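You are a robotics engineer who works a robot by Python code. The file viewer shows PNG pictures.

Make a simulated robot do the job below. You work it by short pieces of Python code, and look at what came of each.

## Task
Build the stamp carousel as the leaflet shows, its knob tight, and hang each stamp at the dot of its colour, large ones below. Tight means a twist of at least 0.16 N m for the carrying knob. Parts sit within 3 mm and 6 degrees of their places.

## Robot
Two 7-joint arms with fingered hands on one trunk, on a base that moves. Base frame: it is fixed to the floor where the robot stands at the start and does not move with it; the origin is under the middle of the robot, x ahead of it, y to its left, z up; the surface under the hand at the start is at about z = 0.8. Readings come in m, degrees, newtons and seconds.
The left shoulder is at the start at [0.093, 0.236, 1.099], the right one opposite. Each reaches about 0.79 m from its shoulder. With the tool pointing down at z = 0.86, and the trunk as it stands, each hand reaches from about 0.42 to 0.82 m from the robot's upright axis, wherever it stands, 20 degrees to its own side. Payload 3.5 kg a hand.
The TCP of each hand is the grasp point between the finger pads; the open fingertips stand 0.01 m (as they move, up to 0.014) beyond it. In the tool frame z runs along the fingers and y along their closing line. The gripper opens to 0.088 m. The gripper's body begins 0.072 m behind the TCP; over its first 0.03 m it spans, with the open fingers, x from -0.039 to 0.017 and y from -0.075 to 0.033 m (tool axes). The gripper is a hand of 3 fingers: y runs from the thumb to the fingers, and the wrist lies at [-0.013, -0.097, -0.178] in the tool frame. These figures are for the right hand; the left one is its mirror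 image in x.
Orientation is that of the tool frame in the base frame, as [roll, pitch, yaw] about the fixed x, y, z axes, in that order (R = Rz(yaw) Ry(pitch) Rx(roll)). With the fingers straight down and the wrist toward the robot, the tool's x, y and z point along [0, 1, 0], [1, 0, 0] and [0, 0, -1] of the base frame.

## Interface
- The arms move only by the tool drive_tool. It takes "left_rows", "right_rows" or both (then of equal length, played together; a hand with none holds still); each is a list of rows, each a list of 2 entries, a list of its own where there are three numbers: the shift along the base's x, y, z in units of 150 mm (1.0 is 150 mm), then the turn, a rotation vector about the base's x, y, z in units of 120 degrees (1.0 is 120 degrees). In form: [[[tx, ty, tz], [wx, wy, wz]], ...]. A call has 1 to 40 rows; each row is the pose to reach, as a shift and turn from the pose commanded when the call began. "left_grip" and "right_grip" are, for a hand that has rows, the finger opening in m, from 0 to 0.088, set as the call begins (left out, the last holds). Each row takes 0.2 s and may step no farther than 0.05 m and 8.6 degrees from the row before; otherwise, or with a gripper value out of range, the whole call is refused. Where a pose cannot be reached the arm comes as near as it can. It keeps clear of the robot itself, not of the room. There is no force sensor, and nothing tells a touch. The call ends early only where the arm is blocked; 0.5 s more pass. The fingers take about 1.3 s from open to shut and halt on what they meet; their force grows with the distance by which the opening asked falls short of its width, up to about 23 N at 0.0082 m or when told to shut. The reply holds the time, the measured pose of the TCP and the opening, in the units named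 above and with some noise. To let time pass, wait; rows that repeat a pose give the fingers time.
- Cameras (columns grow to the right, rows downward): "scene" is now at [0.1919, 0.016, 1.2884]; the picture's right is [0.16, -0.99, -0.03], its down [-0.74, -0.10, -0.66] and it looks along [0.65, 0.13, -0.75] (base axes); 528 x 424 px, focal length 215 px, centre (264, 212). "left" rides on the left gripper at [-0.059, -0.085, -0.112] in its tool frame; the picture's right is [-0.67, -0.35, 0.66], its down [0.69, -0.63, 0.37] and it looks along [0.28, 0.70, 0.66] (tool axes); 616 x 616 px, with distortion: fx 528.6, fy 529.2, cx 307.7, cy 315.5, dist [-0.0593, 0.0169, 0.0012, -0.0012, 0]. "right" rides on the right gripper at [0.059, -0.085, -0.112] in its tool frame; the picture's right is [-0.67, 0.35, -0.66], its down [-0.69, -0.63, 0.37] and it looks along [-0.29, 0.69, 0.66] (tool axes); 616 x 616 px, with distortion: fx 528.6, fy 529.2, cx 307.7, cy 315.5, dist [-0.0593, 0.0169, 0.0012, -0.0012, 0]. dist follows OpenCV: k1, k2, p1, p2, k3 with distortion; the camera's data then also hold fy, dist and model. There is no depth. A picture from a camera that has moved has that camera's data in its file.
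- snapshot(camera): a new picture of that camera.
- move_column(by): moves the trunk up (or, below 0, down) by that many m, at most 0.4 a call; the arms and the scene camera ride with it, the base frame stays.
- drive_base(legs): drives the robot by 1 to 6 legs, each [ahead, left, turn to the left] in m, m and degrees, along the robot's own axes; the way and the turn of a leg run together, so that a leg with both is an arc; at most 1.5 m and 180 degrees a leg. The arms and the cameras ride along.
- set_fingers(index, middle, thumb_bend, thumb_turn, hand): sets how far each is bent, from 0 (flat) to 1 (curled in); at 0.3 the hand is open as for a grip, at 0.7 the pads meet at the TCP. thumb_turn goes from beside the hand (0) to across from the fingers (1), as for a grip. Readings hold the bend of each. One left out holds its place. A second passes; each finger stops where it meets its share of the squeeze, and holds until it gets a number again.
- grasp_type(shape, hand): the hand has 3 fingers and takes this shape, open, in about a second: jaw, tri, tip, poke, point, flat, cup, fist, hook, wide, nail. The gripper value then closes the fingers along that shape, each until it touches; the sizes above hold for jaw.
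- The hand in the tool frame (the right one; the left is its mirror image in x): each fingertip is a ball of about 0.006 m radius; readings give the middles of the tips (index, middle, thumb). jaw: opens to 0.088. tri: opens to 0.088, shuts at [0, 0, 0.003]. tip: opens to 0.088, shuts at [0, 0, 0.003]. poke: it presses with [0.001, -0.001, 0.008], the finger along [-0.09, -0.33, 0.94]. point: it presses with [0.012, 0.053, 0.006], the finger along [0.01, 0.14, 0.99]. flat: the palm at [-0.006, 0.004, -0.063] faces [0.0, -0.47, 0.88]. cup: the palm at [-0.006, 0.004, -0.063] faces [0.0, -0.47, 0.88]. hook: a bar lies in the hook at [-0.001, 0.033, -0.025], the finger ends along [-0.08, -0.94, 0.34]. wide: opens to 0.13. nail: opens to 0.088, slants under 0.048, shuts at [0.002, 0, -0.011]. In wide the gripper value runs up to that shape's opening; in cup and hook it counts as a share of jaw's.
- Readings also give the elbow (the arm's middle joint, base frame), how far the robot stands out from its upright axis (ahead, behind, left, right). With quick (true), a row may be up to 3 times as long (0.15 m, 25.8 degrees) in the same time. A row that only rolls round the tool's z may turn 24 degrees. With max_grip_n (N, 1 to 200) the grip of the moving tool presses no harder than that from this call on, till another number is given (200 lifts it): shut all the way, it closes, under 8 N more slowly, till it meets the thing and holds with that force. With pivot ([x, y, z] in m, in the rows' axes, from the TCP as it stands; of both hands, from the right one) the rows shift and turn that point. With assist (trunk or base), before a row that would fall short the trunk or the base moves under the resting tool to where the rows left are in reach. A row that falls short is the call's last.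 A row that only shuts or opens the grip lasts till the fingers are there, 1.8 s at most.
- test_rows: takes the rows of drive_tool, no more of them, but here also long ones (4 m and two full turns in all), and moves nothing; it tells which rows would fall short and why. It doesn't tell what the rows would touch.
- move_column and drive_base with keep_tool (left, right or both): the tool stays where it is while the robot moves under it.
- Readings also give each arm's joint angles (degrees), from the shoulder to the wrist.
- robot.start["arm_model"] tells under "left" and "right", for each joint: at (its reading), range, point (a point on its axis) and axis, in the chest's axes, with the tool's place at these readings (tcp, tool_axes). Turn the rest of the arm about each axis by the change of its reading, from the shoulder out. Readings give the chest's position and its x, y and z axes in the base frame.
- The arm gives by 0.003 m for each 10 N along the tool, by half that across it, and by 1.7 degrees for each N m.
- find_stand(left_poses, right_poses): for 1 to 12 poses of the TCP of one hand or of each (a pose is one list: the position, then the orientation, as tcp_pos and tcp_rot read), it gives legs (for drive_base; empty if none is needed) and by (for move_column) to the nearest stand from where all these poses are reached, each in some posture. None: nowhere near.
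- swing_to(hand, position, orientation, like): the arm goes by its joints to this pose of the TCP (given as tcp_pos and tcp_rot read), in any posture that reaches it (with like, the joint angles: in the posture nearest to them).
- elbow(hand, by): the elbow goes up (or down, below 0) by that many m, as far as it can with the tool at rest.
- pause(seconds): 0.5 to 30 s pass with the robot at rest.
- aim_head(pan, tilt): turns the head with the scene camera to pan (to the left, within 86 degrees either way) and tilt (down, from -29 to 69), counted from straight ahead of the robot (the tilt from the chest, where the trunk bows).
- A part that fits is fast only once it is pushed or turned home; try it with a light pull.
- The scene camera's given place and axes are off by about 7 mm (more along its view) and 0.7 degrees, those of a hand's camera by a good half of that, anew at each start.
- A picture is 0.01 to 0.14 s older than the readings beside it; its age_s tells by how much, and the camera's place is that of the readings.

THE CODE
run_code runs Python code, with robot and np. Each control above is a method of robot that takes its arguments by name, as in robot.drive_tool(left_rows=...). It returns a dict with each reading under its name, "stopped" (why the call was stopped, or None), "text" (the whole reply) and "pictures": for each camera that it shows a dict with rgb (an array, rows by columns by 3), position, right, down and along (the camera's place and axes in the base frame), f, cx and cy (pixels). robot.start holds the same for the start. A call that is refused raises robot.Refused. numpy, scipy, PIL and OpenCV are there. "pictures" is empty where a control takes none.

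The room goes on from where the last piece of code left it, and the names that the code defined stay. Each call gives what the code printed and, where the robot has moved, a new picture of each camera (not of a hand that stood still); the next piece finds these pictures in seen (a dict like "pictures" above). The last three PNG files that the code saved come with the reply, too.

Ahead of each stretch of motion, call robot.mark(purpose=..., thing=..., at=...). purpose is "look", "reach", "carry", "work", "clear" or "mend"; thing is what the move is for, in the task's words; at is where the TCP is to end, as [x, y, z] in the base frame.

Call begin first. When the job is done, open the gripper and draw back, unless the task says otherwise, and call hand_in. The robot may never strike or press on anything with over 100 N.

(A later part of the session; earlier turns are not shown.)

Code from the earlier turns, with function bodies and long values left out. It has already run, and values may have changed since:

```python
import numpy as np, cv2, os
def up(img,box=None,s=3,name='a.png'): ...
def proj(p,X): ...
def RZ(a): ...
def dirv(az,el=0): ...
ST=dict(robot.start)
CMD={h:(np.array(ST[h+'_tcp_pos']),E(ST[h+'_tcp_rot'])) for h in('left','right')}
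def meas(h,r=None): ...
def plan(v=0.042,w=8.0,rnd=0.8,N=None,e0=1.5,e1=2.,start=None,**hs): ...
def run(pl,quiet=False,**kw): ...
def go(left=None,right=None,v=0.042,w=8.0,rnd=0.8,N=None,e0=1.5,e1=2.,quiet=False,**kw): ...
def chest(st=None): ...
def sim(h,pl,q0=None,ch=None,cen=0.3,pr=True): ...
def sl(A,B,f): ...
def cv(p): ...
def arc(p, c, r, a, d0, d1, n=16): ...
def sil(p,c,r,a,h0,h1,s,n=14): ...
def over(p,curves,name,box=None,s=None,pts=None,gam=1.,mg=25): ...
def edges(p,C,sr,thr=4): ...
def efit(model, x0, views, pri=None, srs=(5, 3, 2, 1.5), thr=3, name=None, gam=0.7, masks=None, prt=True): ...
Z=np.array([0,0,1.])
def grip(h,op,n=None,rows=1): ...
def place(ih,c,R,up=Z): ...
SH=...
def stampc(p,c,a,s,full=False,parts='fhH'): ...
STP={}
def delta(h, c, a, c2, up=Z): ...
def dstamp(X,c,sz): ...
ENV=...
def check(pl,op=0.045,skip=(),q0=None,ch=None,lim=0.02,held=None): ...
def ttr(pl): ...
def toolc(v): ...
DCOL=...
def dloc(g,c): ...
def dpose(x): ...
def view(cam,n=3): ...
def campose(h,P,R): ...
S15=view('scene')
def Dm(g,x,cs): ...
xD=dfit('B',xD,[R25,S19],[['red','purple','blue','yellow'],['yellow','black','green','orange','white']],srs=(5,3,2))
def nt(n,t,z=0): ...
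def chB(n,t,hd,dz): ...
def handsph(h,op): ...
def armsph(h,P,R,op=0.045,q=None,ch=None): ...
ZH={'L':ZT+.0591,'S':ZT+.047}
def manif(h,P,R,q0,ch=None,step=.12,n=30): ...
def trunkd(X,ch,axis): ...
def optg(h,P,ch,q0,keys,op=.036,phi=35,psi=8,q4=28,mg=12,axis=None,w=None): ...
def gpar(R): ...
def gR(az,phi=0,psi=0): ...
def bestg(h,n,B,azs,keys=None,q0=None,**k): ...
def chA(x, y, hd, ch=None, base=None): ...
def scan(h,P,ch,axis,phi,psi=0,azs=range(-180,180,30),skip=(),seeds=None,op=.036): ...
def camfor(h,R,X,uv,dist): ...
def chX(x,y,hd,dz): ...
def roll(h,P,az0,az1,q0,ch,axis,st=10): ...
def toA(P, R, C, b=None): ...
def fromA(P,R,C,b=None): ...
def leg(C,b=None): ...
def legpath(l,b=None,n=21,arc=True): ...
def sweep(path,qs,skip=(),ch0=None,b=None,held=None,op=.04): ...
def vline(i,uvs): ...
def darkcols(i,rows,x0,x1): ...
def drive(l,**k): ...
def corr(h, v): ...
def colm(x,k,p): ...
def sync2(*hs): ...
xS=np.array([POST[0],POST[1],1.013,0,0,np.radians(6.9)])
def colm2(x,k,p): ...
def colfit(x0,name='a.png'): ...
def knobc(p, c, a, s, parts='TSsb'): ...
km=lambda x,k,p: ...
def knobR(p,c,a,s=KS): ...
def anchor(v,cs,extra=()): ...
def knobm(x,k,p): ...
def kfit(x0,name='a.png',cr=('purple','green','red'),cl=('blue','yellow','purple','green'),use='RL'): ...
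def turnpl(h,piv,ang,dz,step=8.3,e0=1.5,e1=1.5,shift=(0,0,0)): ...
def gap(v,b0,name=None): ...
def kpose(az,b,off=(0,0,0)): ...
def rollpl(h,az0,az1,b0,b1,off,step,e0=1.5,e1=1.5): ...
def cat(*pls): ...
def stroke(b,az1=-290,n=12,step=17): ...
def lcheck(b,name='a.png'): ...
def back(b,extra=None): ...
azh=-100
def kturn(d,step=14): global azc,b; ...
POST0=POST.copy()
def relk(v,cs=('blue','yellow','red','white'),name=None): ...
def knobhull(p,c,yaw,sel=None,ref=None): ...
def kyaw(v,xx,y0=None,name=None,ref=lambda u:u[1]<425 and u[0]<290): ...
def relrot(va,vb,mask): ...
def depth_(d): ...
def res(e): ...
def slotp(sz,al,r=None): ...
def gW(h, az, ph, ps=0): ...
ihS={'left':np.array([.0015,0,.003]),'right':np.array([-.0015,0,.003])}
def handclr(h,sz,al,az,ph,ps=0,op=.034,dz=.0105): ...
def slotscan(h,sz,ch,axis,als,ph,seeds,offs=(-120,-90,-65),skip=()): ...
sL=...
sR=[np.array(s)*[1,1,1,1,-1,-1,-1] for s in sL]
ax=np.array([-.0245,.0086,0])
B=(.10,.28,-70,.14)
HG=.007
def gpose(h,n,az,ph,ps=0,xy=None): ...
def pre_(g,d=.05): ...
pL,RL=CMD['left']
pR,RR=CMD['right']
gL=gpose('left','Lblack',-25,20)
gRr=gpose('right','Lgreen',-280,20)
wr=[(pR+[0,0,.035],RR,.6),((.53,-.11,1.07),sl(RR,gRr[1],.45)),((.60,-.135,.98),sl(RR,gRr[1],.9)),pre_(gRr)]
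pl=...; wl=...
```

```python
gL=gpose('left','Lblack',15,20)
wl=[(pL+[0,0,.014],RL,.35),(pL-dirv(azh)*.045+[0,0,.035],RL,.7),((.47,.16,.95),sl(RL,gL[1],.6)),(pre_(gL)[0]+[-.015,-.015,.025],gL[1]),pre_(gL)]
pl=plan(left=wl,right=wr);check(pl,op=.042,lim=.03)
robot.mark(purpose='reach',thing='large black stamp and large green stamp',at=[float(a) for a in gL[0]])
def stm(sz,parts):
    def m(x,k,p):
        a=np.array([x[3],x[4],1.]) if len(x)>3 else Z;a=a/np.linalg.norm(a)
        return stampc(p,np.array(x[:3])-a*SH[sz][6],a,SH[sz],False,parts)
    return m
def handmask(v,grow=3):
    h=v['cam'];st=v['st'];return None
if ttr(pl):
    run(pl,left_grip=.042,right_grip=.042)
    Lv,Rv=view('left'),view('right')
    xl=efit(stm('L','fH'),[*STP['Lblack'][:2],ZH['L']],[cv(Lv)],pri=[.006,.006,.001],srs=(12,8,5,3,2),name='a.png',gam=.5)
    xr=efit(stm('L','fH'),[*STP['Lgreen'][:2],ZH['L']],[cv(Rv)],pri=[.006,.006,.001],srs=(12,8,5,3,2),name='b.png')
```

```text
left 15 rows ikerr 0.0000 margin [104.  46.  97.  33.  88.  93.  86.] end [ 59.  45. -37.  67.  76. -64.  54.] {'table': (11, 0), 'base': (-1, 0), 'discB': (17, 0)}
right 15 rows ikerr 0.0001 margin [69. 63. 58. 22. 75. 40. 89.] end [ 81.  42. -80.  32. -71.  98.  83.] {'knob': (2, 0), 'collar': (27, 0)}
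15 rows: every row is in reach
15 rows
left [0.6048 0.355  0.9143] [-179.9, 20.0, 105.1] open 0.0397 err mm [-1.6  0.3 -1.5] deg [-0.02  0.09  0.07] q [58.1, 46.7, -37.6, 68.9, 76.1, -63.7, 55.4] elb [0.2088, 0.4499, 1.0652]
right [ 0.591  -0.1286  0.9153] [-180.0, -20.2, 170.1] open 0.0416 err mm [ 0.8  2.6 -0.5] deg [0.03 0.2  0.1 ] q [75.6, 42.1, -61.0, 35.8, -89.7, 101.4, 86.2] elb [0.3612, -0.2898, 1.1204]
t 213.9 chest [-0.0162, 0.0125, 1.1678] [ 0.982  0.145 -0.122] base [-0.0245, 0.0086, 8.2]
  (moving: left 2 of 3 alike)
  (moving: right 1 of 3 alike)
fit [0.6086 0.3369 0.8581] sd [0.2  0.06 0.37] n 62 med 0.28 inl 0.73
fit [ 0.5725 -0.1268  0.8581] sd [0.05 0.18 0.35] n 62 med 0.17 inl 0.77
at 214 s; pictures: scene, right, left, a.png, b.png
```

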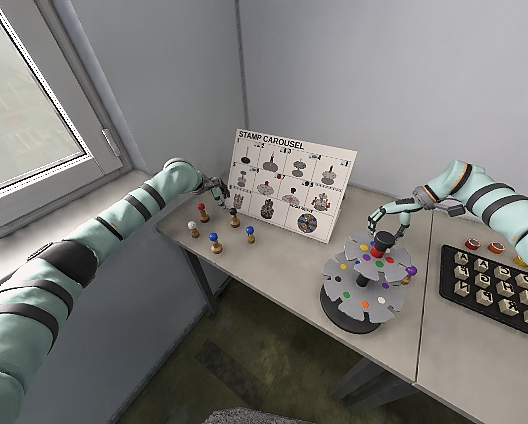

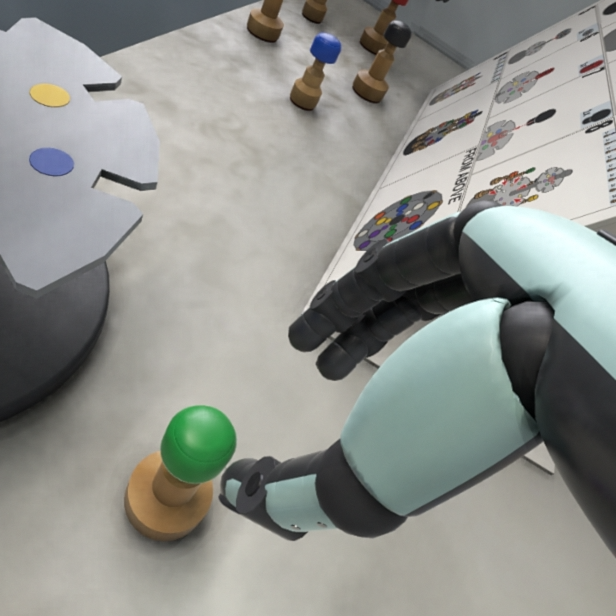

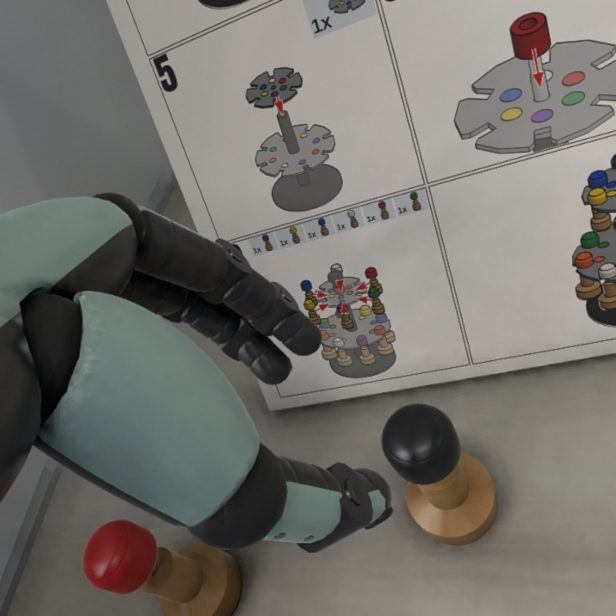

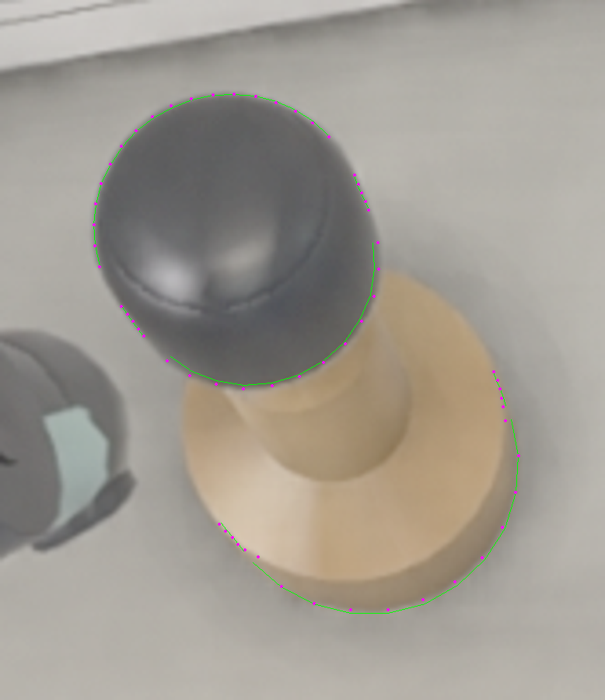

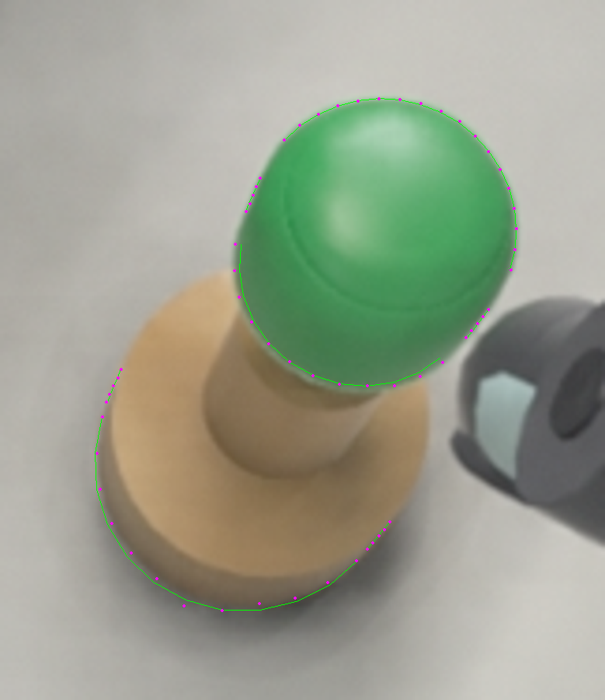

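```python
def take(h,n,x,v,g,F=8):
    R=g[1];P=np.array([x[0],x[1],x[2]+HG])-R.apply(ihS[h])+corr(h,v)
    robot.mark(purpose='reach',thing=NAME(n),at=[float(a) for a in P])
    go(**{h:[(P-R.apply(Z)*.022,R),(P,R,.55)]},v=.025,rnd=.5)
    grip(h,0.0,F)
def NAME(n): return ('large ' if n[0]=='L' else 'small ')+n[1:]+' stamp'
take('left','Lblack',xl,Lv,gL)
Lg=view('left');up((255*(Lg['rgb']/255.)**.6).astype(np.uint8),(200,280,500,580),3)
```

```text
5 rows
left [0.6101 0.3363 0.8693] [-179.9, 20.0, 105.1] open 0.0397 err mm [-0.2  0.8 -0.8] deg [-0.02  0.09  0.07] q [56.6, 41.8, -39.2, 64.7, 70.8, -58.2, 54.0] elb [0.2126, 0.4284, 1.0448]
t 215.2 chest [-0.0162, 0.0123, 1.1678] [ 0.982  0.145 -0.122] base [-0.0245, 0.0086, 8.2]
t 216.5 opening 0.018 [[-0.0045, 0.0126, 0.0047], [0.0107, 0.0129, 0.003], [0.0001, -0.0196, 0.0031]] None
at 216 s; pictures: scene, left, a.png
```

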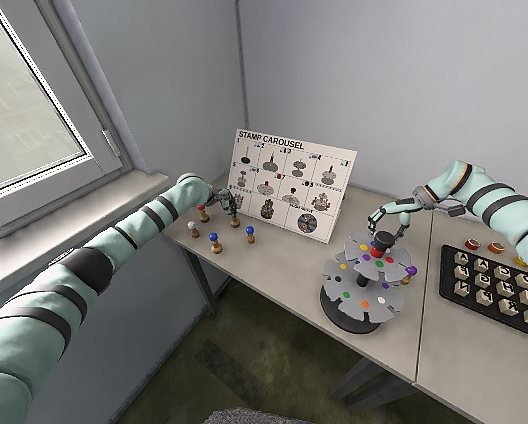

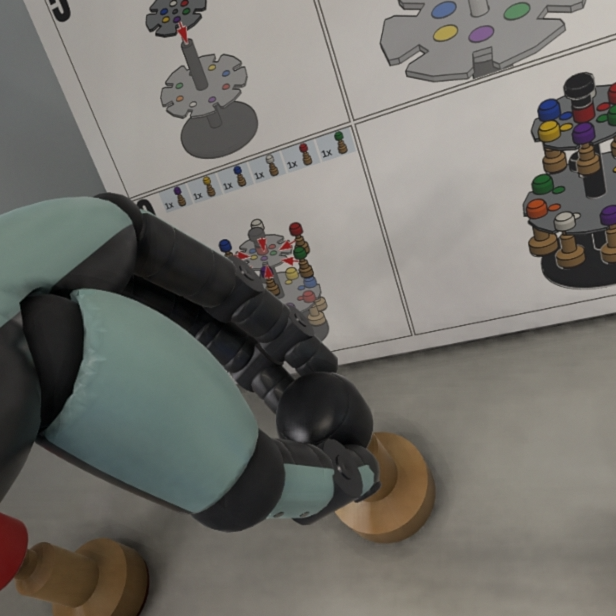

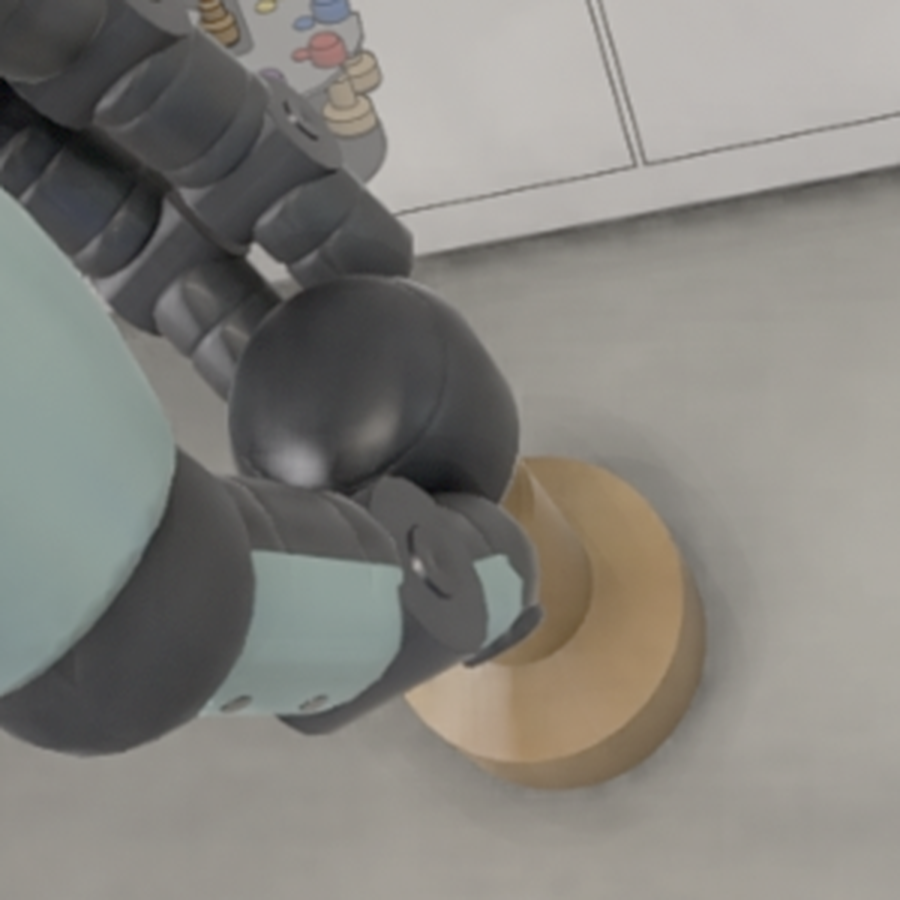

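```python
def tmask(v):
    h=v['cam'];ty=v['st'][h+'_fingertips'][2][1];dy=(-ty-.0196)*2700;dx=(-ty-.0196)*1400
    pts=np.array([(0,280),(100,280),(205,330),(272,430),(335,434),(372,441),(385,468),(384,492),(352,508),(305,532),(230,540),(0,450)],float);pts[3:10]+=[dx,dy]
    if h=='right': pts[:,0]=615-pts[:,0]
    m=np.zeros((616,616),np.uint8);cv2.fillPoly(m,[pts.astype(np.int32)],1);return m>0
def heldm(sz,foot=True):
    def m(x,k,p):
        a=np.array([x[3],x[4],1.]);a/=np.linalg.norm(a);s=SH[sz];c=np.array(x[:3])-a*s[6];rf,hf=s[:2]
        cs=stampc(p,c,a,s,False,'H')
        if foot: cs+=[arc(p,c+a*.0005,rf,a,-80,80,20),arc(p,c+a*hf,rf,a,100,140,8),arc(p,c+a*hf,rf,a,220,260,8)]+[sil(p,c,rf,a,.003,hf-.001,j,5) for j in(1,-1)]
        return cs
    return m
def held(v,sz,ih,name=None,foot=True,srs=(12,8,5,3,2),pt=.1):
    t,R=toolc(v);c=t+R.apply(ih[0]);a=R.apply(ih[1])
    x=efit(heldm(sz,foot),[*c,a[0]/a[2],a[1]/a[2]],[cv(v)],pri=[.003,.003,.002,pt,pt],srs=srs,name=name,gam=.5,masks=[tmask(v)],prt=False)
    a=np.array([x[3],x[4],1]);a/=np.linalg.norm(a);ih2=(R.inv().apply(x[:3]-t),R.inv().apply(a))
    print('held: head bottom',x[:3].round(4),'tilt',np.degrees(x[3:]).round(1),'in tool',(ih2[0]*1e3).round(1),'axis',np.degrees(np.arcsin(ih2[1][:2])).round(1));return x[:3],a,ih2
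def ih0(h,R): return (ihS[h]+R.inv().apply([0,0,-HG])+[0,-.002,0],R.inv().apply(Z))
c,a,ih=held(Lg,'L',ih0('left',gL[1]),'a.png')
def slotaz(sz,col,x=None):
    g='B' if sz=='L' else 'S';x=(xD if sz=='L' else xS) if x is None else x;return np.degrees(x[5])+360/len(DCOL[g])*DCOL[g].index(col)
ZI=.0035
def stampsph(ih,sz):
    s=SH[sz];return np.array([[*(ih[0]-ih[1]*(s[6]-.008)),s[0]+.002],[*(ih[0]-ih[1]*(s[6]-.026)),.011]])
RO={'L':.108,'S':.080}
al=slotaz('L','black');print(al)
tg=place(ih,slotp('L',al,RO['L'])+Z*ZI,gW('left',al-105,20))
p0,R0=CMD['left']
pl=plan(left=[(p0+[0,0,.03],R0,.6),(p0+[-.03,-.03,.095],R0),((.47,.15,.965),sl(R0,tg[1],.8)),(tg[0]+dirv(al)*.025+[0,0,.008],tg[1]),(tg[0],tg[1],.5)])
check(pl,op=.02,skip=('Lblack','table'),held={'left':stampsph(ih,'L')},lim=.03);sim('left',pl,cen=0);ttr(pl)
```

```text
held: head bottom [0.6078 0.3368 0.8594] tilt [-1.3 -0.2] in tool [ 4.5 -2.6  9.8] axis [-19.9  -1.3]
98.4
left 14 rows ikerr 0.0000 margin [111.  54.  91.  28.  88.  75.  72.] end [ 58.  31. -56. 113.  62. -89. 100.] {'base': (26, 13), 'Sblue': (19, 4), 'discB': (9, 13)}
sim err max 0.0000 min margin [111.  54.  92.  28.  88.  74.  72.] end [ 57.  31. -55. 113.  62. -90. 100.]
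14 rows: every row is in reach
at 216 s; pictures: scene, a.png
```

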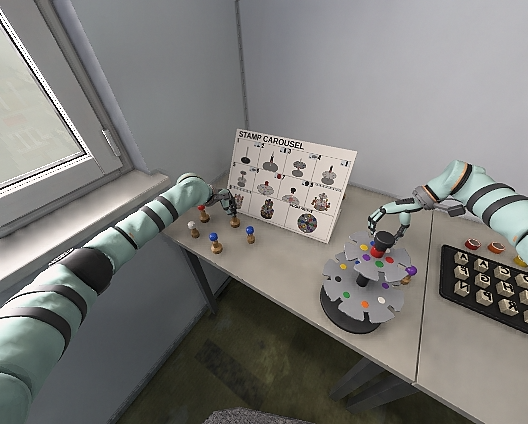

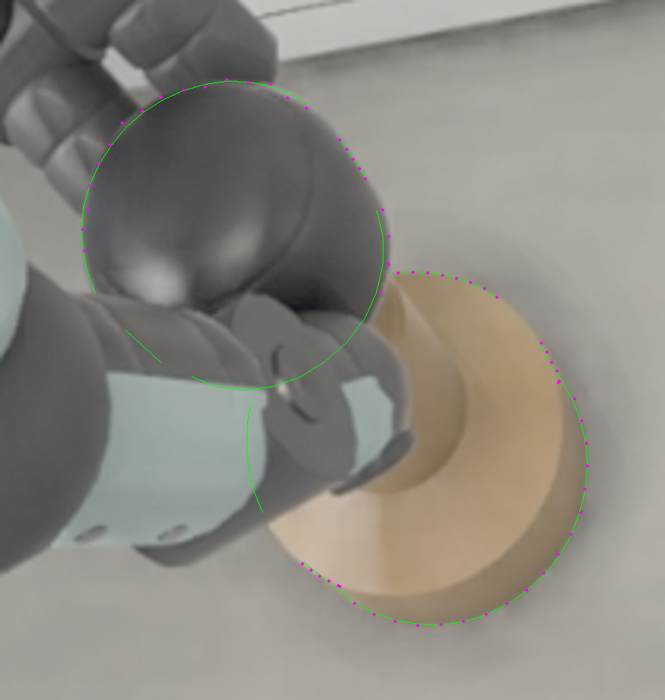

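```python
robot.mark(purpose='carry',thing='large black stamp',at=[float(a) for a in tg[0]-dirv(al)*.033])
run(pl);ENV.pop('Lblack')
Lv=view('left');Sv=view('scene');Sv['e']=S15['e']
c,a,ih=held(Lv,'L',ih,'a.png');print(ST['left_fingertips'])
over(cv(Lv),Dm('B',xD,DCOL['B'])(None),'b.png',box=(0,0,616,616),s=1.5)
```

```text
14 rows
left [0.4195 0.0362 0.9167] [-178.5, 20.0, 83.8] open 0.0159 err mm [0.8 1.4 1.5] deg [-0.09  0.09 -0.11] q [57.6, 30.9, -55.0, 114.1, 62.4, -90.3, 100.4] elb [0.2309, 0.3805, 1.0171]
t 219.9 chest [-0.0157, 0.0109, 1.1675] [ 0.982  0.145 -0.122] base [-0.0245, 0.0086, 8.2]
  (moving: left 2 of 3 alike)
held: head bottom [0.4173 0.0355 0.9049] tilt [1.7 3. ] in tool [ 4.4 -1.7 10. ] axis [-16.8  -0.1]
[[-0.0048, 0.0122, 0.0039], [0.0095, 0.0124, 0.003], [-0.0006, -0.0179, 0.0032]]
at 220 s; pictures: scene, left, a.png, b.png
```

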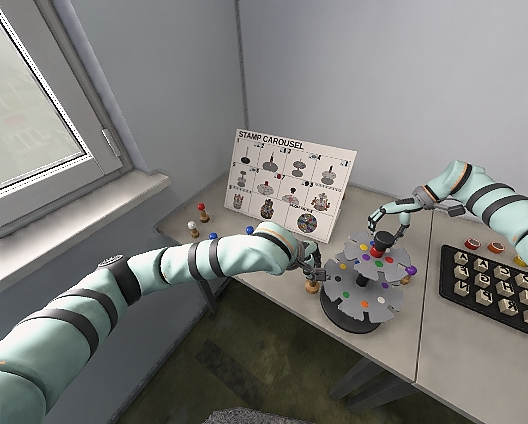

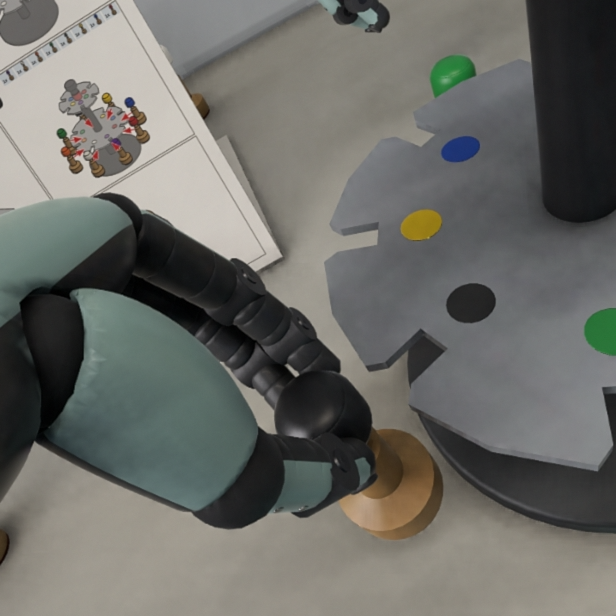

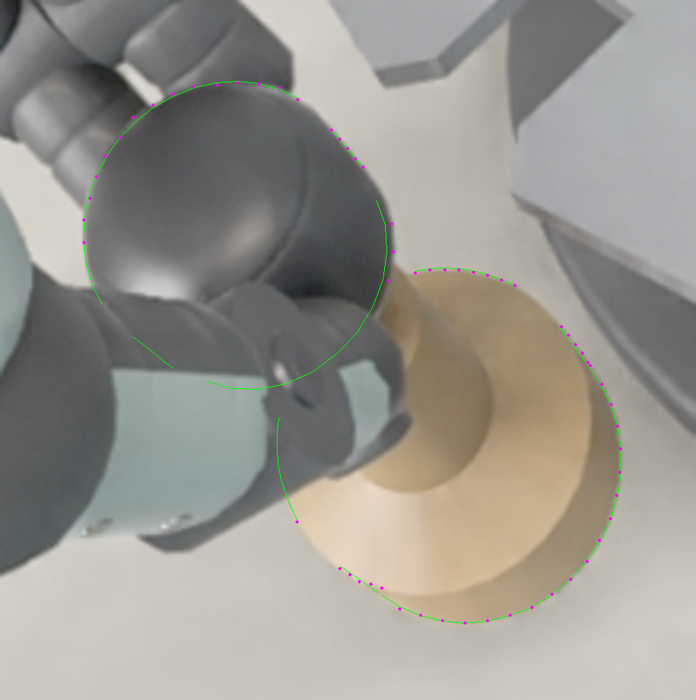

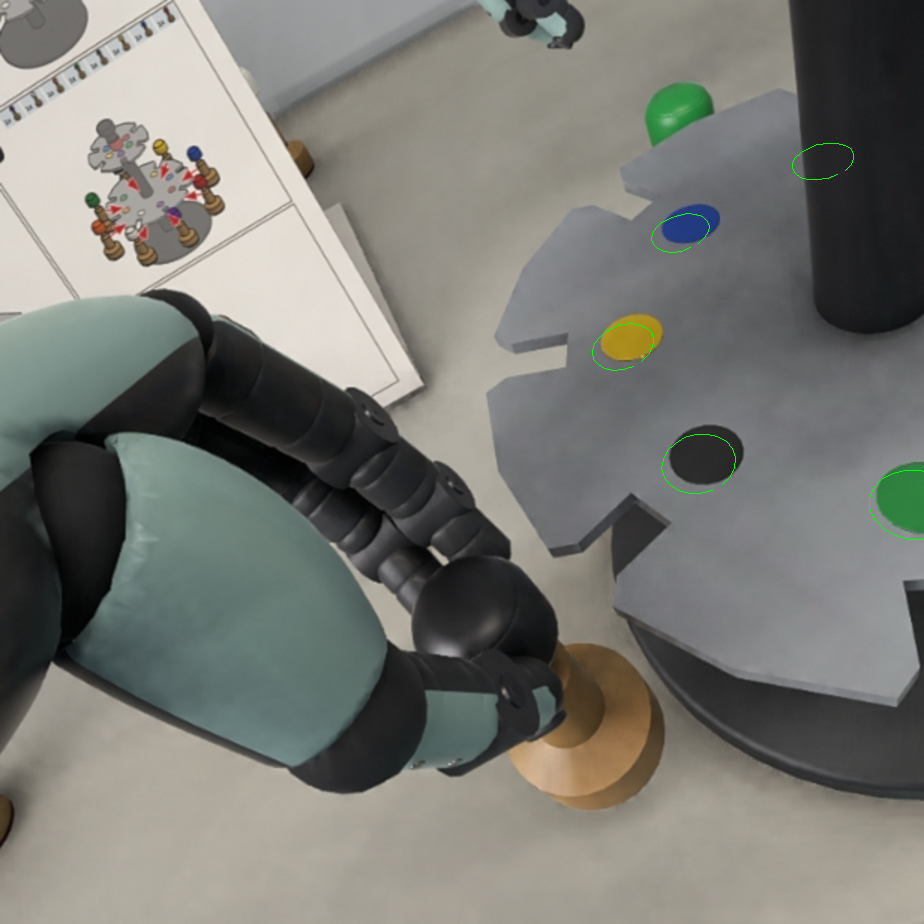

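```python
HUNG={'L':[],'S':[]}
def occl(p,X,v,g,extra=None):
    o=p['position'];X=np.array(X);f=np.linspace(.03,.93,46);Q=(X[:,None]*(1-f[None,:,None])+o*f[None,:,None]).reshape(-1,3)
    fs=[ENV[k] for k in(('tubeL2','discS','knob','collar') if g=='B' else('knob','collar'))]
    for sz in 'LS':
        for col in HUNG[sz]:
            c=slotp(sz,slotaz(sz,col))-[0,0,SH[sz][6]];fs.append(lambda X,c=c,sz=sz:dstamp(X,c,sz))
    d=np.min([f_(Q) for f_ in fs],0).reshape(len(X),-1).min(1)<.003
    S=[]
    for h in('left','right'):
        st=v['st'];A=armsph(h,*(toolc(v) if v['cam']==h else meas(h,st)),st[h+'_opening'],st[h+'_joint angles'],chest(st));n=len(handsph(h,.03))
        S.append(np.r_[A[:n-2],A[n:]] if v['cam']==h else A)
    if extra is not None: S.append(extra)
    S=np.concatenate(S);u=X-o;Ln=np.linalg.norm(u,axis=1);u/=Ln[:,None];w=S[:,:3]-o;t=np.clip(u@w.T,0,Ln[:,None]);dd=np.linalg.norm(t[:,:,None]*u[:,None]-w[None],axis=2)-S[:,3]
    uv=proj(p,X);H,W=p['rgb'].shape[:2]
    return d|(dd.min(1)<.0015)|(uv.min(1)<4)|(uv[:,0]>W-5)|(uv[:,1]>H-5)|((X-o)@p['along']<.02)
def discfit(vs,g,x0=None,name=None,extra=None,srs=(10,7,4,2),pri=(.003,.003,.0015,.003,.003,.08),prt=True):
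    x0=np.array((xD if g=='B' else xS) if x0 is None else x0,float);x0[3:5]=0;an=np.linspace(0,2*np.pi,25)[:-1]
    def pts(x,col): t,R=dpose(x);return t+R.apply(dloc(g,col)+.00745*np.c_[np.cos(an),np.sin(an),0*an])
    def runs(x):
        out=[]
        for v in vs:
            rr=[]
            for col in DCOL[g]:
                ok=~occl(cv(v),pts(x,col),v,g,extra)
                if ok.all(): rr.append((col,np.arange(24)))
                elif ok.sum()>=5:
                    s=np.argmin(ok);idx=(np.arange(24)+s)%24;cur=[]
                    for i in list(idx)+[s]:
                        if ok[i]: cur.append(i)
                        else:
                            if len(cur)>=5: rr.append((col,np.array(cur)))
                            cur=[]
            out.append(rr)
        return out
    x=x0
    for ss in(srs,srs[-2:]):
        rr=runs(x);m=lambda x,k,p:[pts(x,c)[i] for c,i in rr[k]]
        x=efit(m,x,[cv(v) for v in vs],pri=pri,srs=ss,name=name,prt=False) if ss is not srs else efit(m,x,[cv(v) for v in vs],pri=pri,srs=ss,prt=False)
    e=[edges(cv(v),C,2,3) for k,v in enumerate(vs) for C in m(x,k,None)];q,nn,ok=[np.concatenate(a) for a in zip(*e)];P_=np.concatenate([proj(cv(v),np.concatenate(m(x,k,None))) for k,v in enumerate(vs)]);r=np.abs(((P_-q)*nn).sum(1));good=np.mean(ok&(r<.8))
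    if prt: print('disc',g,x[:3].round(4),'yaw %.2f'%np.degrees(x[5]),'good %.2f of %d'%(good,len(r)),[c for c,i in rr[0]])
    return x,good
hx=lambda c,a,sz:np.array([[*(c+a*.008),.0135],[*(c-a*(SH[sz][6]-.008)),SH[sz][0]]])
xd,good=discfit([Lv],'B',name='a.png',extra=hx(c,a,'L'))
al=slotaz('L','black',xd);d=c-xd[:3];print('al',al,'radial %.1f tang %.1f up %.1f'%(d@dirv(al)*1e3,d@dirv(al+90)*1e3,d[2]*1e3),corr('left',Lv))
xs_,_=discfit([Sv],'B',srs=(4,3,2),pri=(.003,.003,.0003,.003,.003,.08))
```

```text
disc B [ 0.4314 -0.0733  0.9017] yaw 52.44 good 1.00 of 83 ['yellow', 'black', 'green', 'blue']
al 97.44320882100581 radial 109.8 tang -0.1 up 3.2 [-0.0005  0.0002 -0.0005]
disc B [ 0.4316 -0.0729  0.901 ] yaw 52.76 good 1.00 of 126 ['yellow', 'black', 'green', 'orange', 'white', 'purple']
at 220 s; pictures: a.png
```

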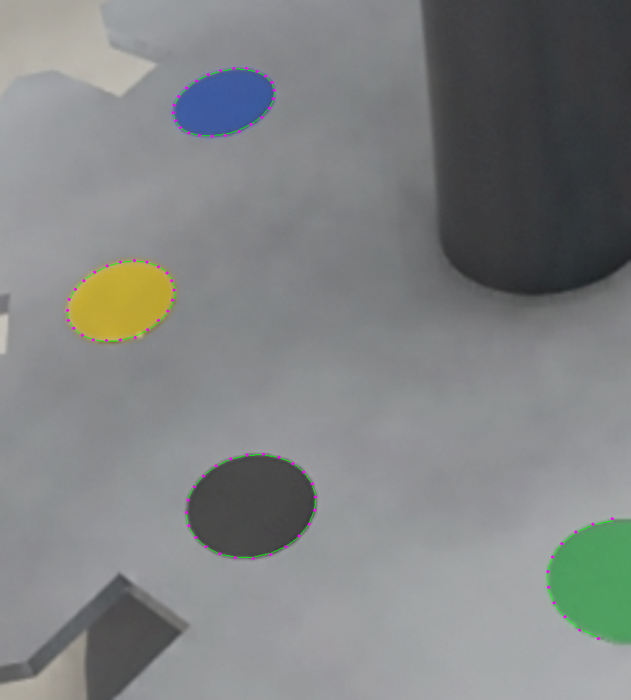

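```python
POST=np.array([.4315,-.0731,POST0[2]]);xD=xd.copy();xD[2]=.901;xD[:2]=POST[:2];xS[:2]=POST[:2]
RSL={'L':.0747,'S':.0457}
def rel(c,xd,al):
    d=c-xd[:3];print('al %.1f radial %.1f tang %.1f up %.1f'%(al,d@dirv(al)*1e3,d@dirv(al+90)*1e3,d[2]*1e3))
def slide(h,sz,c,a,xd,al,zi=ZI,upv=Z):
    R0=.090 if sz=='L' else .062
    t1=delta(h,c,a,xd[:3]+dirv(al)*(R0+.006)+Z*zi,upv);t2=(t1[0]-dirv(al)*(R0+.006-RSL[sz]),t1[1])
    return [t1,t2]
w=slide('left','L',c,a,xd,al);pl=plan(left=w,v=.009,rnd=.3);check(pl,op=.018,lim=.02);run(pl)
Lv=view('left');c,a,ih=held(Lv,'L',ih,'a.png',foot=False,pt=.01);xd,good=discfit([Lv],'B',extra=hx(c,a,'L'));al=slotaz('L','black',xd);rel(c,xd,al)
```

```text
left 6 rows ikerr 0.0000 margin [109.  47.  89.  31. 102.  69.  69.] end [ 61.  24. -58. 109.  60. -95. 103.] {'discB': (3, 3), 'discS': (19, 5)}
6 rows
left [ 0.4219 -0.0007  0.9133] [-180.0, 16.8, 83.5] open 0.0162 err mm [-1.  -0.2 -2.2] deg [-0.03  0.05  0.06] q [61.0, 24.0, -58.0, 110.1, 59.9, -95.3, 104.3] elb [0.2467, 0.3417, 1.0143]
t 221.9 chest [-0.0156, 0.0106, 1.1675] [ 0.982  0.145 -0.122] base [-0.0245, 0.0086, 8.2]
  (moving: left 2 of 3 alike)
held: head bottom [0.4209 0.0015 0.905 ] tilt [-0.1 -0.1] in tool [ 3.4 -2.7  9.3] axis [-16.8  -0. ]
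disc B [ 0.4327 -0.0713  0.9014] yaw 53.58 good 1.00 of 104 ['yellow', 'black', 'green', 'purple', 'blue']
al 98.6 radial 73.7 tang 0.8 up 3.7
at 222 s; pictures: scene, left, a.png
```

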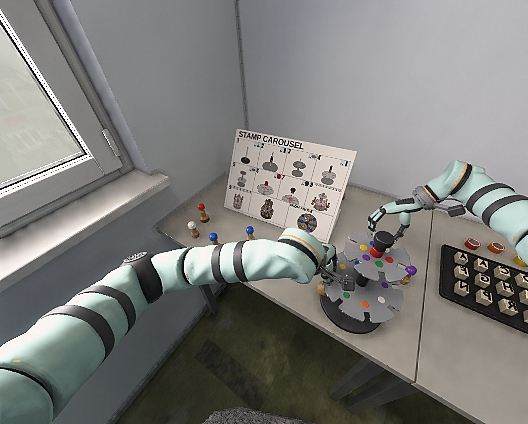

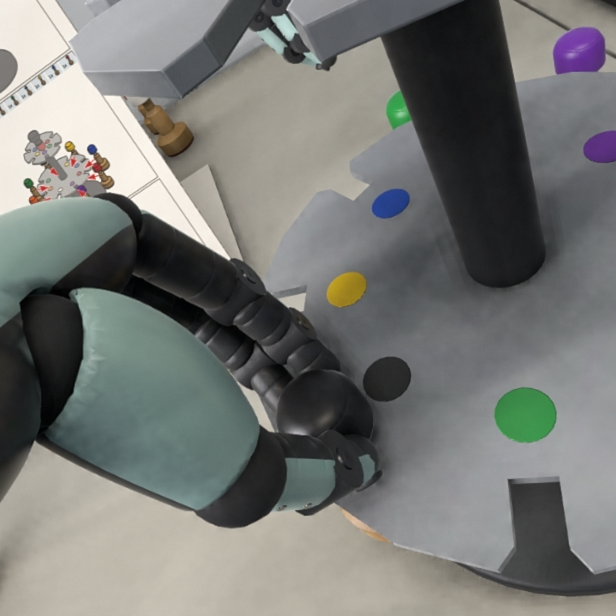

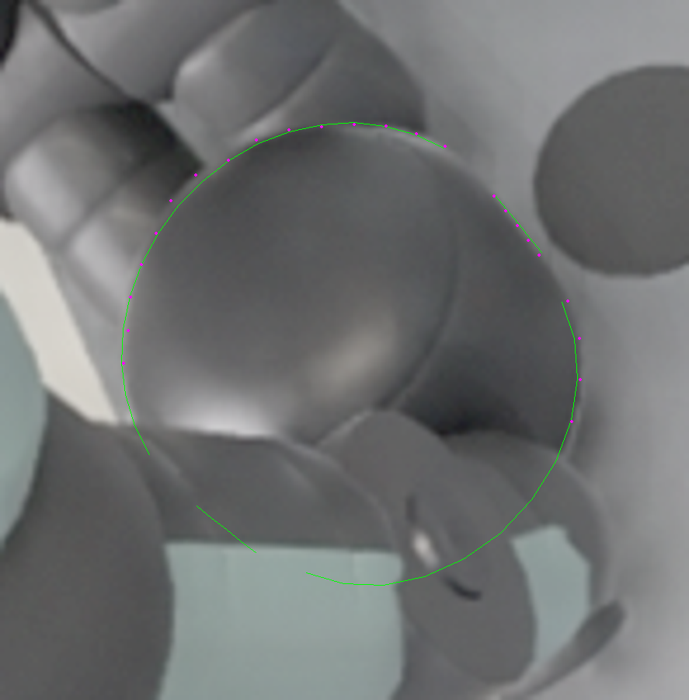

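```python
def arcw(h,v,c,xd,dal,daz,up,r=None,sz='L',n=None):
    # waypoints that carry the held head point c round the disc's centre
    off=corr(h,v);p0,R0=CMD[h];cen=xd[:3]+off;cc=c+off;d=cc-cen;r0=np.hypot(*d[:2]);a0=np.degrees(np.arctan2(d[1],d[0]));r=r or RSL[sz];n=n or max(2,int(abs(dal)/4));w=[]
    for f in np.linspace(0,1,n+1)[1:]:
        q=cen+dirv(a0+dal*f)*(r0+(r-r0)*min(1,3*f))+Z*(d[2]+(up-d[2])*max(0,2*f-1));dR=RZ(daz*f);w.append((q+dR.apply(p0-cc),dR*R0))
    return w
c=toolc(Lv)[0]+toolc(Lv)[1].apply((ih[0]+np.array([.0044,-.0017,.010]))/2)
w=arcw('left',Lv,c,xd,24,10,.0015);pl=plan(left=w,v=.009,rnd=.3,e1=2.5);check(pl,op=.018,lim=.02);sim('left',pl,cen=0)
if ttr(pl):
    robot.mark(purpose='work',thing='large disc (turn it by the black stamp)',at=[float(a) for a in w[-1][0]])
    run(pl);Lv=view('left');c,a,ih=held(Lv,'L',ih,'a.png',foot=False,pt=.01)
    x0=xd.copy();x0[5]+=np.radians(23.3);xd,good=discfit([Lv],'B',x0,extra=hx(c,a,'L'),name='b.png');al=slotaz('L','black',xd);rel(c,xd,al)
```

```text
left 6 rows ikerr 0.0000 margin [109.  41.  89.  30. 104.  51.  51.] end [  56.   18.  -58.  114.   57. -113.  121.] {'discB': (1, 5), 'discS': (15, 5)}
sim err max 0.0000 min margin [109.  43.  87.  30. 104.  53.  49.] end [  59.   20.  -60.  114.   59. -111.  123.]
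6 rows: every row is in reach
6 rows
left [ 0.3938 -0.0082  0.9144] [179.9, 16.8, 93.2] open 0.016 err mm [-0.1  2.2  0.6] deg [-0.03 -0.05 -0.21] q [59.0, 19.5, -60.0, 115.0, 58.8, -111.5, 123.5] elb [0.242, 0.3222, 1.0011]
t 223.4 chest [-0.0159, 0.0106, 1.1675] [ 0.982  0.145 -0.122] base [-0.0245, 0.0086, 8.2]
held: head bottom [ 0.3912 -0.008   0.9049] tilt [ 0.  -0.1] in tool [ 3.8 -2.9  8.9] axis [-16.8   0. ]
disc B [ 0.4316 -0.0725  0.902 ] yaw 75.98 good 1.00 of 130 ['yellow', 'black', 'green', 'orange', 'white', 'purple', 'blue']
al 121.0 radial 76.0 tang 1.5 up 3.0
at 223 s; pictures: scene, left, a.png, b.png
```

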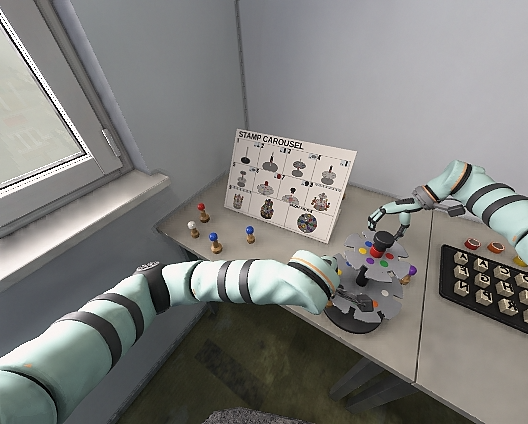

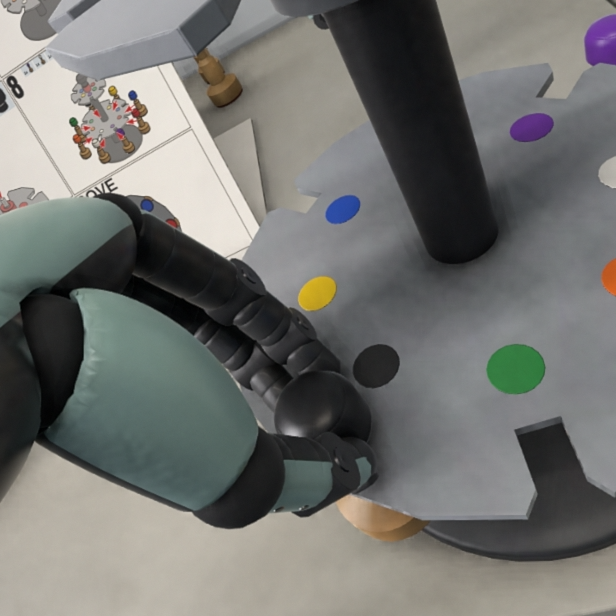

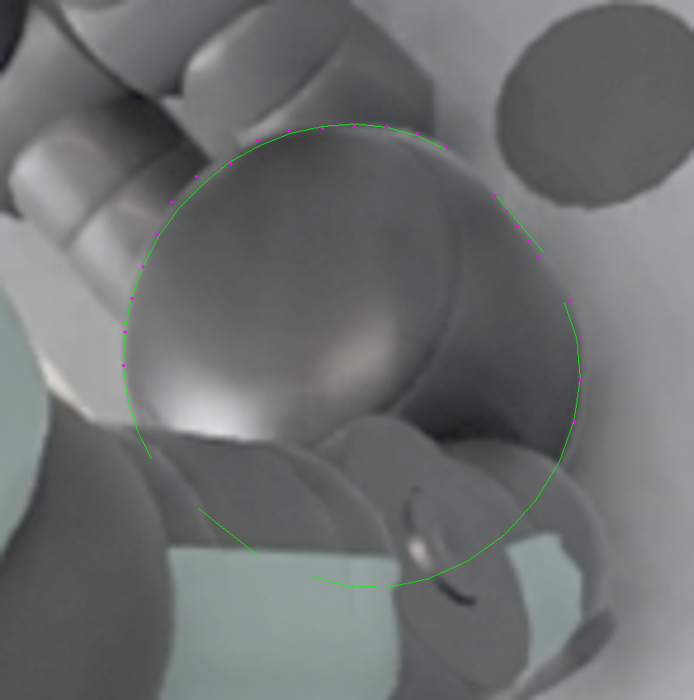

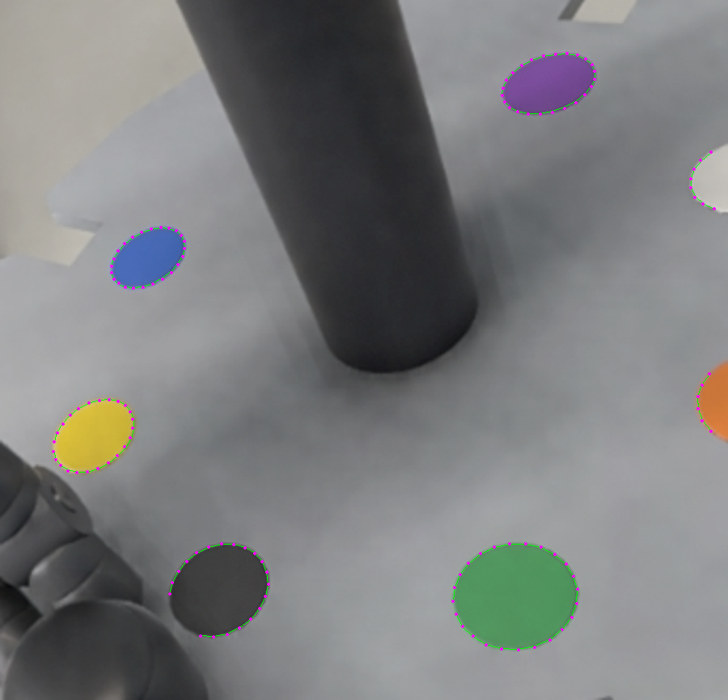

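```python
def setdown(h,sz,col,c,xd,up=.0015,op=.034,name='a.png'):
    global xD,xS
    g='B' if sz=='L' else 'S';al=slotaz(sz,col,xd);d=c-xd[:3];mv=dirv(al)*(RSL[sz]-d@dirv(al))+Z*(up-d[2]);p0,R0=CMD[h]
    robot.mark(purpose='carry',thing=NAME(sz+col),at=[float(a) for a in p0+mv])
    if np.linalg.norm(mv)>.0012: go(**{h:[(p0+mv,R0)]},N=2,quiet=True)
    robot.mark(purpose='clear',thing=NAME(sz+col),at=[float(a) for a in p0+mv-R0.apply(Z)*.04])
    grip(h,op);return hungcheck(h,sz,col,xd,name)
def hungcheck(h,sz,col,xd,name='a.png'):
    g='B' if sz=='L' else 'S';v=view(h);al=slotaz(sz,col,xd);c0=xd[:3]+dirv(al)*RSL[sz]
    xd,good=discfit([v],g,xd,extra=hx(c0,Z,sz),srs=(7,4,2));al=slotaz(sz,col,xd);c0=xd[:3]+dirv(al)*RSL[sz]
    x=efit(lambda x,k,p:stampc(p,np.array(x[:3])-Z*SH[sz][6],Z,SH[sz],False,'H'),c0,[cv(v)],pri=[.003,.003,.0003],srs=(10,7,4,2),name=name,gam=.5,masks=[tmask(v)],prt=False)
    rel(x,xd,al);(xD if sz=='L' else xS)[5]=xd[5]
    if col not in HUNG[sz]: HUNG[sz].append(col)
    return x,xd,v
def hungenv(X):
    ds=[dstamp(X,slotp(sz,slotaz(sz,col))-[0,0,SH[sz][6]],sz) for sz in'LS' for col in HUNG[sz]]
    return np.min(ds,0) if ds else np.full(len(X),9.)
ENV['hung']=hungenv
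x,xd,v=setdown('left','L','black',c,xd)
```

```text
t 225.5 opening 0.0367 [[-0.0052, 0.0231, 0.0029], [0.0085, 0.0274, 0.0028], [0.0005, -0.0241, 0.0024]] None
  (moving: left 2 of 3 alike)
disc B [ 0.4312 -0.072   0.9025] yaw 72.70 good 1.00 of 127 ['yellow', 'black', 'green', 'orange', 'white', 'purple', 'blue']
al 117.7 radial 74.8 tang 1.9 up -1.2
at 225 s; pictures: scene, left, a.png
```

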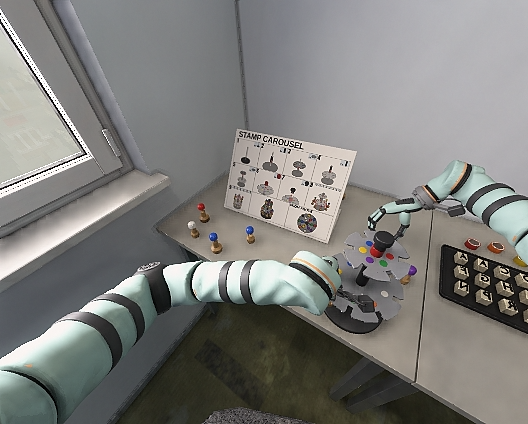

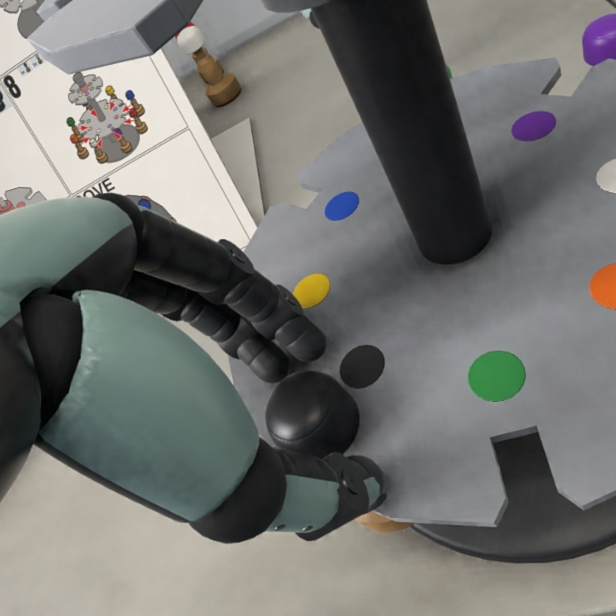

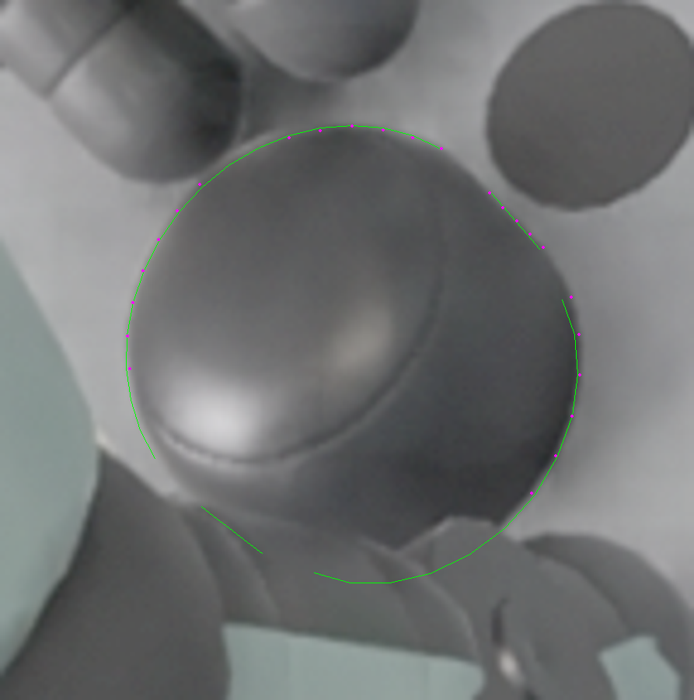

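```python
def reach(h,n,g,mid,lim=.025,skip=(),op=.042,d0=.04,dry=False,**kw):
    p0,R0=CMD[h];pg=pre_(g)
    w=[(p0-R0.apply(Z)*d0,R0,.55)]+[(m,sl(R0,g[1],f)) for m,f in mid]+[pg]
    pl=plan(**{h:w},**kw);check(pl,op=op,lim=lim,skip=skip);sim(h,pl,cen=0)
    if ttr(pl) and not dry:
        robot.mark(purpose='reach',thing=NAME(n),at=[float(a) for a in g[0]]);run(pl,**{h+'_grip':op});return look(h,n)
def look(h,n,name='a.png'):
    v=view(h);x=efit(stm(n[0],'fH'),[*STP[n][:2],ZH[n[0]]],[cv(v)],pri=[.006,.006,.001],srs=(14,9,5,3,2),name=name,gam=.6,masks=[tmask(v)]);print('moved',((x[:2]-STP[n][:2])*1e3).round(1));return x,v
g=gpose('left','Lblue',-12,20)
x,v=reach('left','Lblue',g,[((.40,.08,.965),.2),(pre_(g)[0]+[-.02,-.03,.025],1)])
```

```text
left 13 rows ikerr 0.0000 margin [108.  42.  88.  19.  61.  49.  49.] end [ 42.  59. -28.  86. 103. -69.  24.] {'discB': (7, 0), 'discS': (14, 1), 'hung': (6, 0)}
sim err max 0.0001 min margin [106.  43.  88.  19.  63.  50.  48.] end [ 41.  57. -24.  86. 101. -72.  25.]
13 rows: every row is in reach
13 rows
left [0.4887 0.3659 0.9155] [-179.9, 19.9, 78.3] open 0.0421 err mm [-0.6 -0.8 -0.3] deg [0.12 0.07 0.27] q [40.5, 57.1, -23.7, 87.6, 100.3, -72.2, 26.3] elb [0.1217, 0.5003, 1.0445]
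t 229.3 chest [-0.0173, 0.0131, 1.1687] [ 0.982  0.145 -0.121] base [-0.0245, 0.0086, 8.2]
  (moving: left 1 of 3 alike)
fit [0.4849 0.3483 0.8593] sd [0.22 0.06 0.39] n 62 med 0.25 inl 0.71
moved [-0.9 -2. ]
at 229 s; pictures: scene, left, a.png
```

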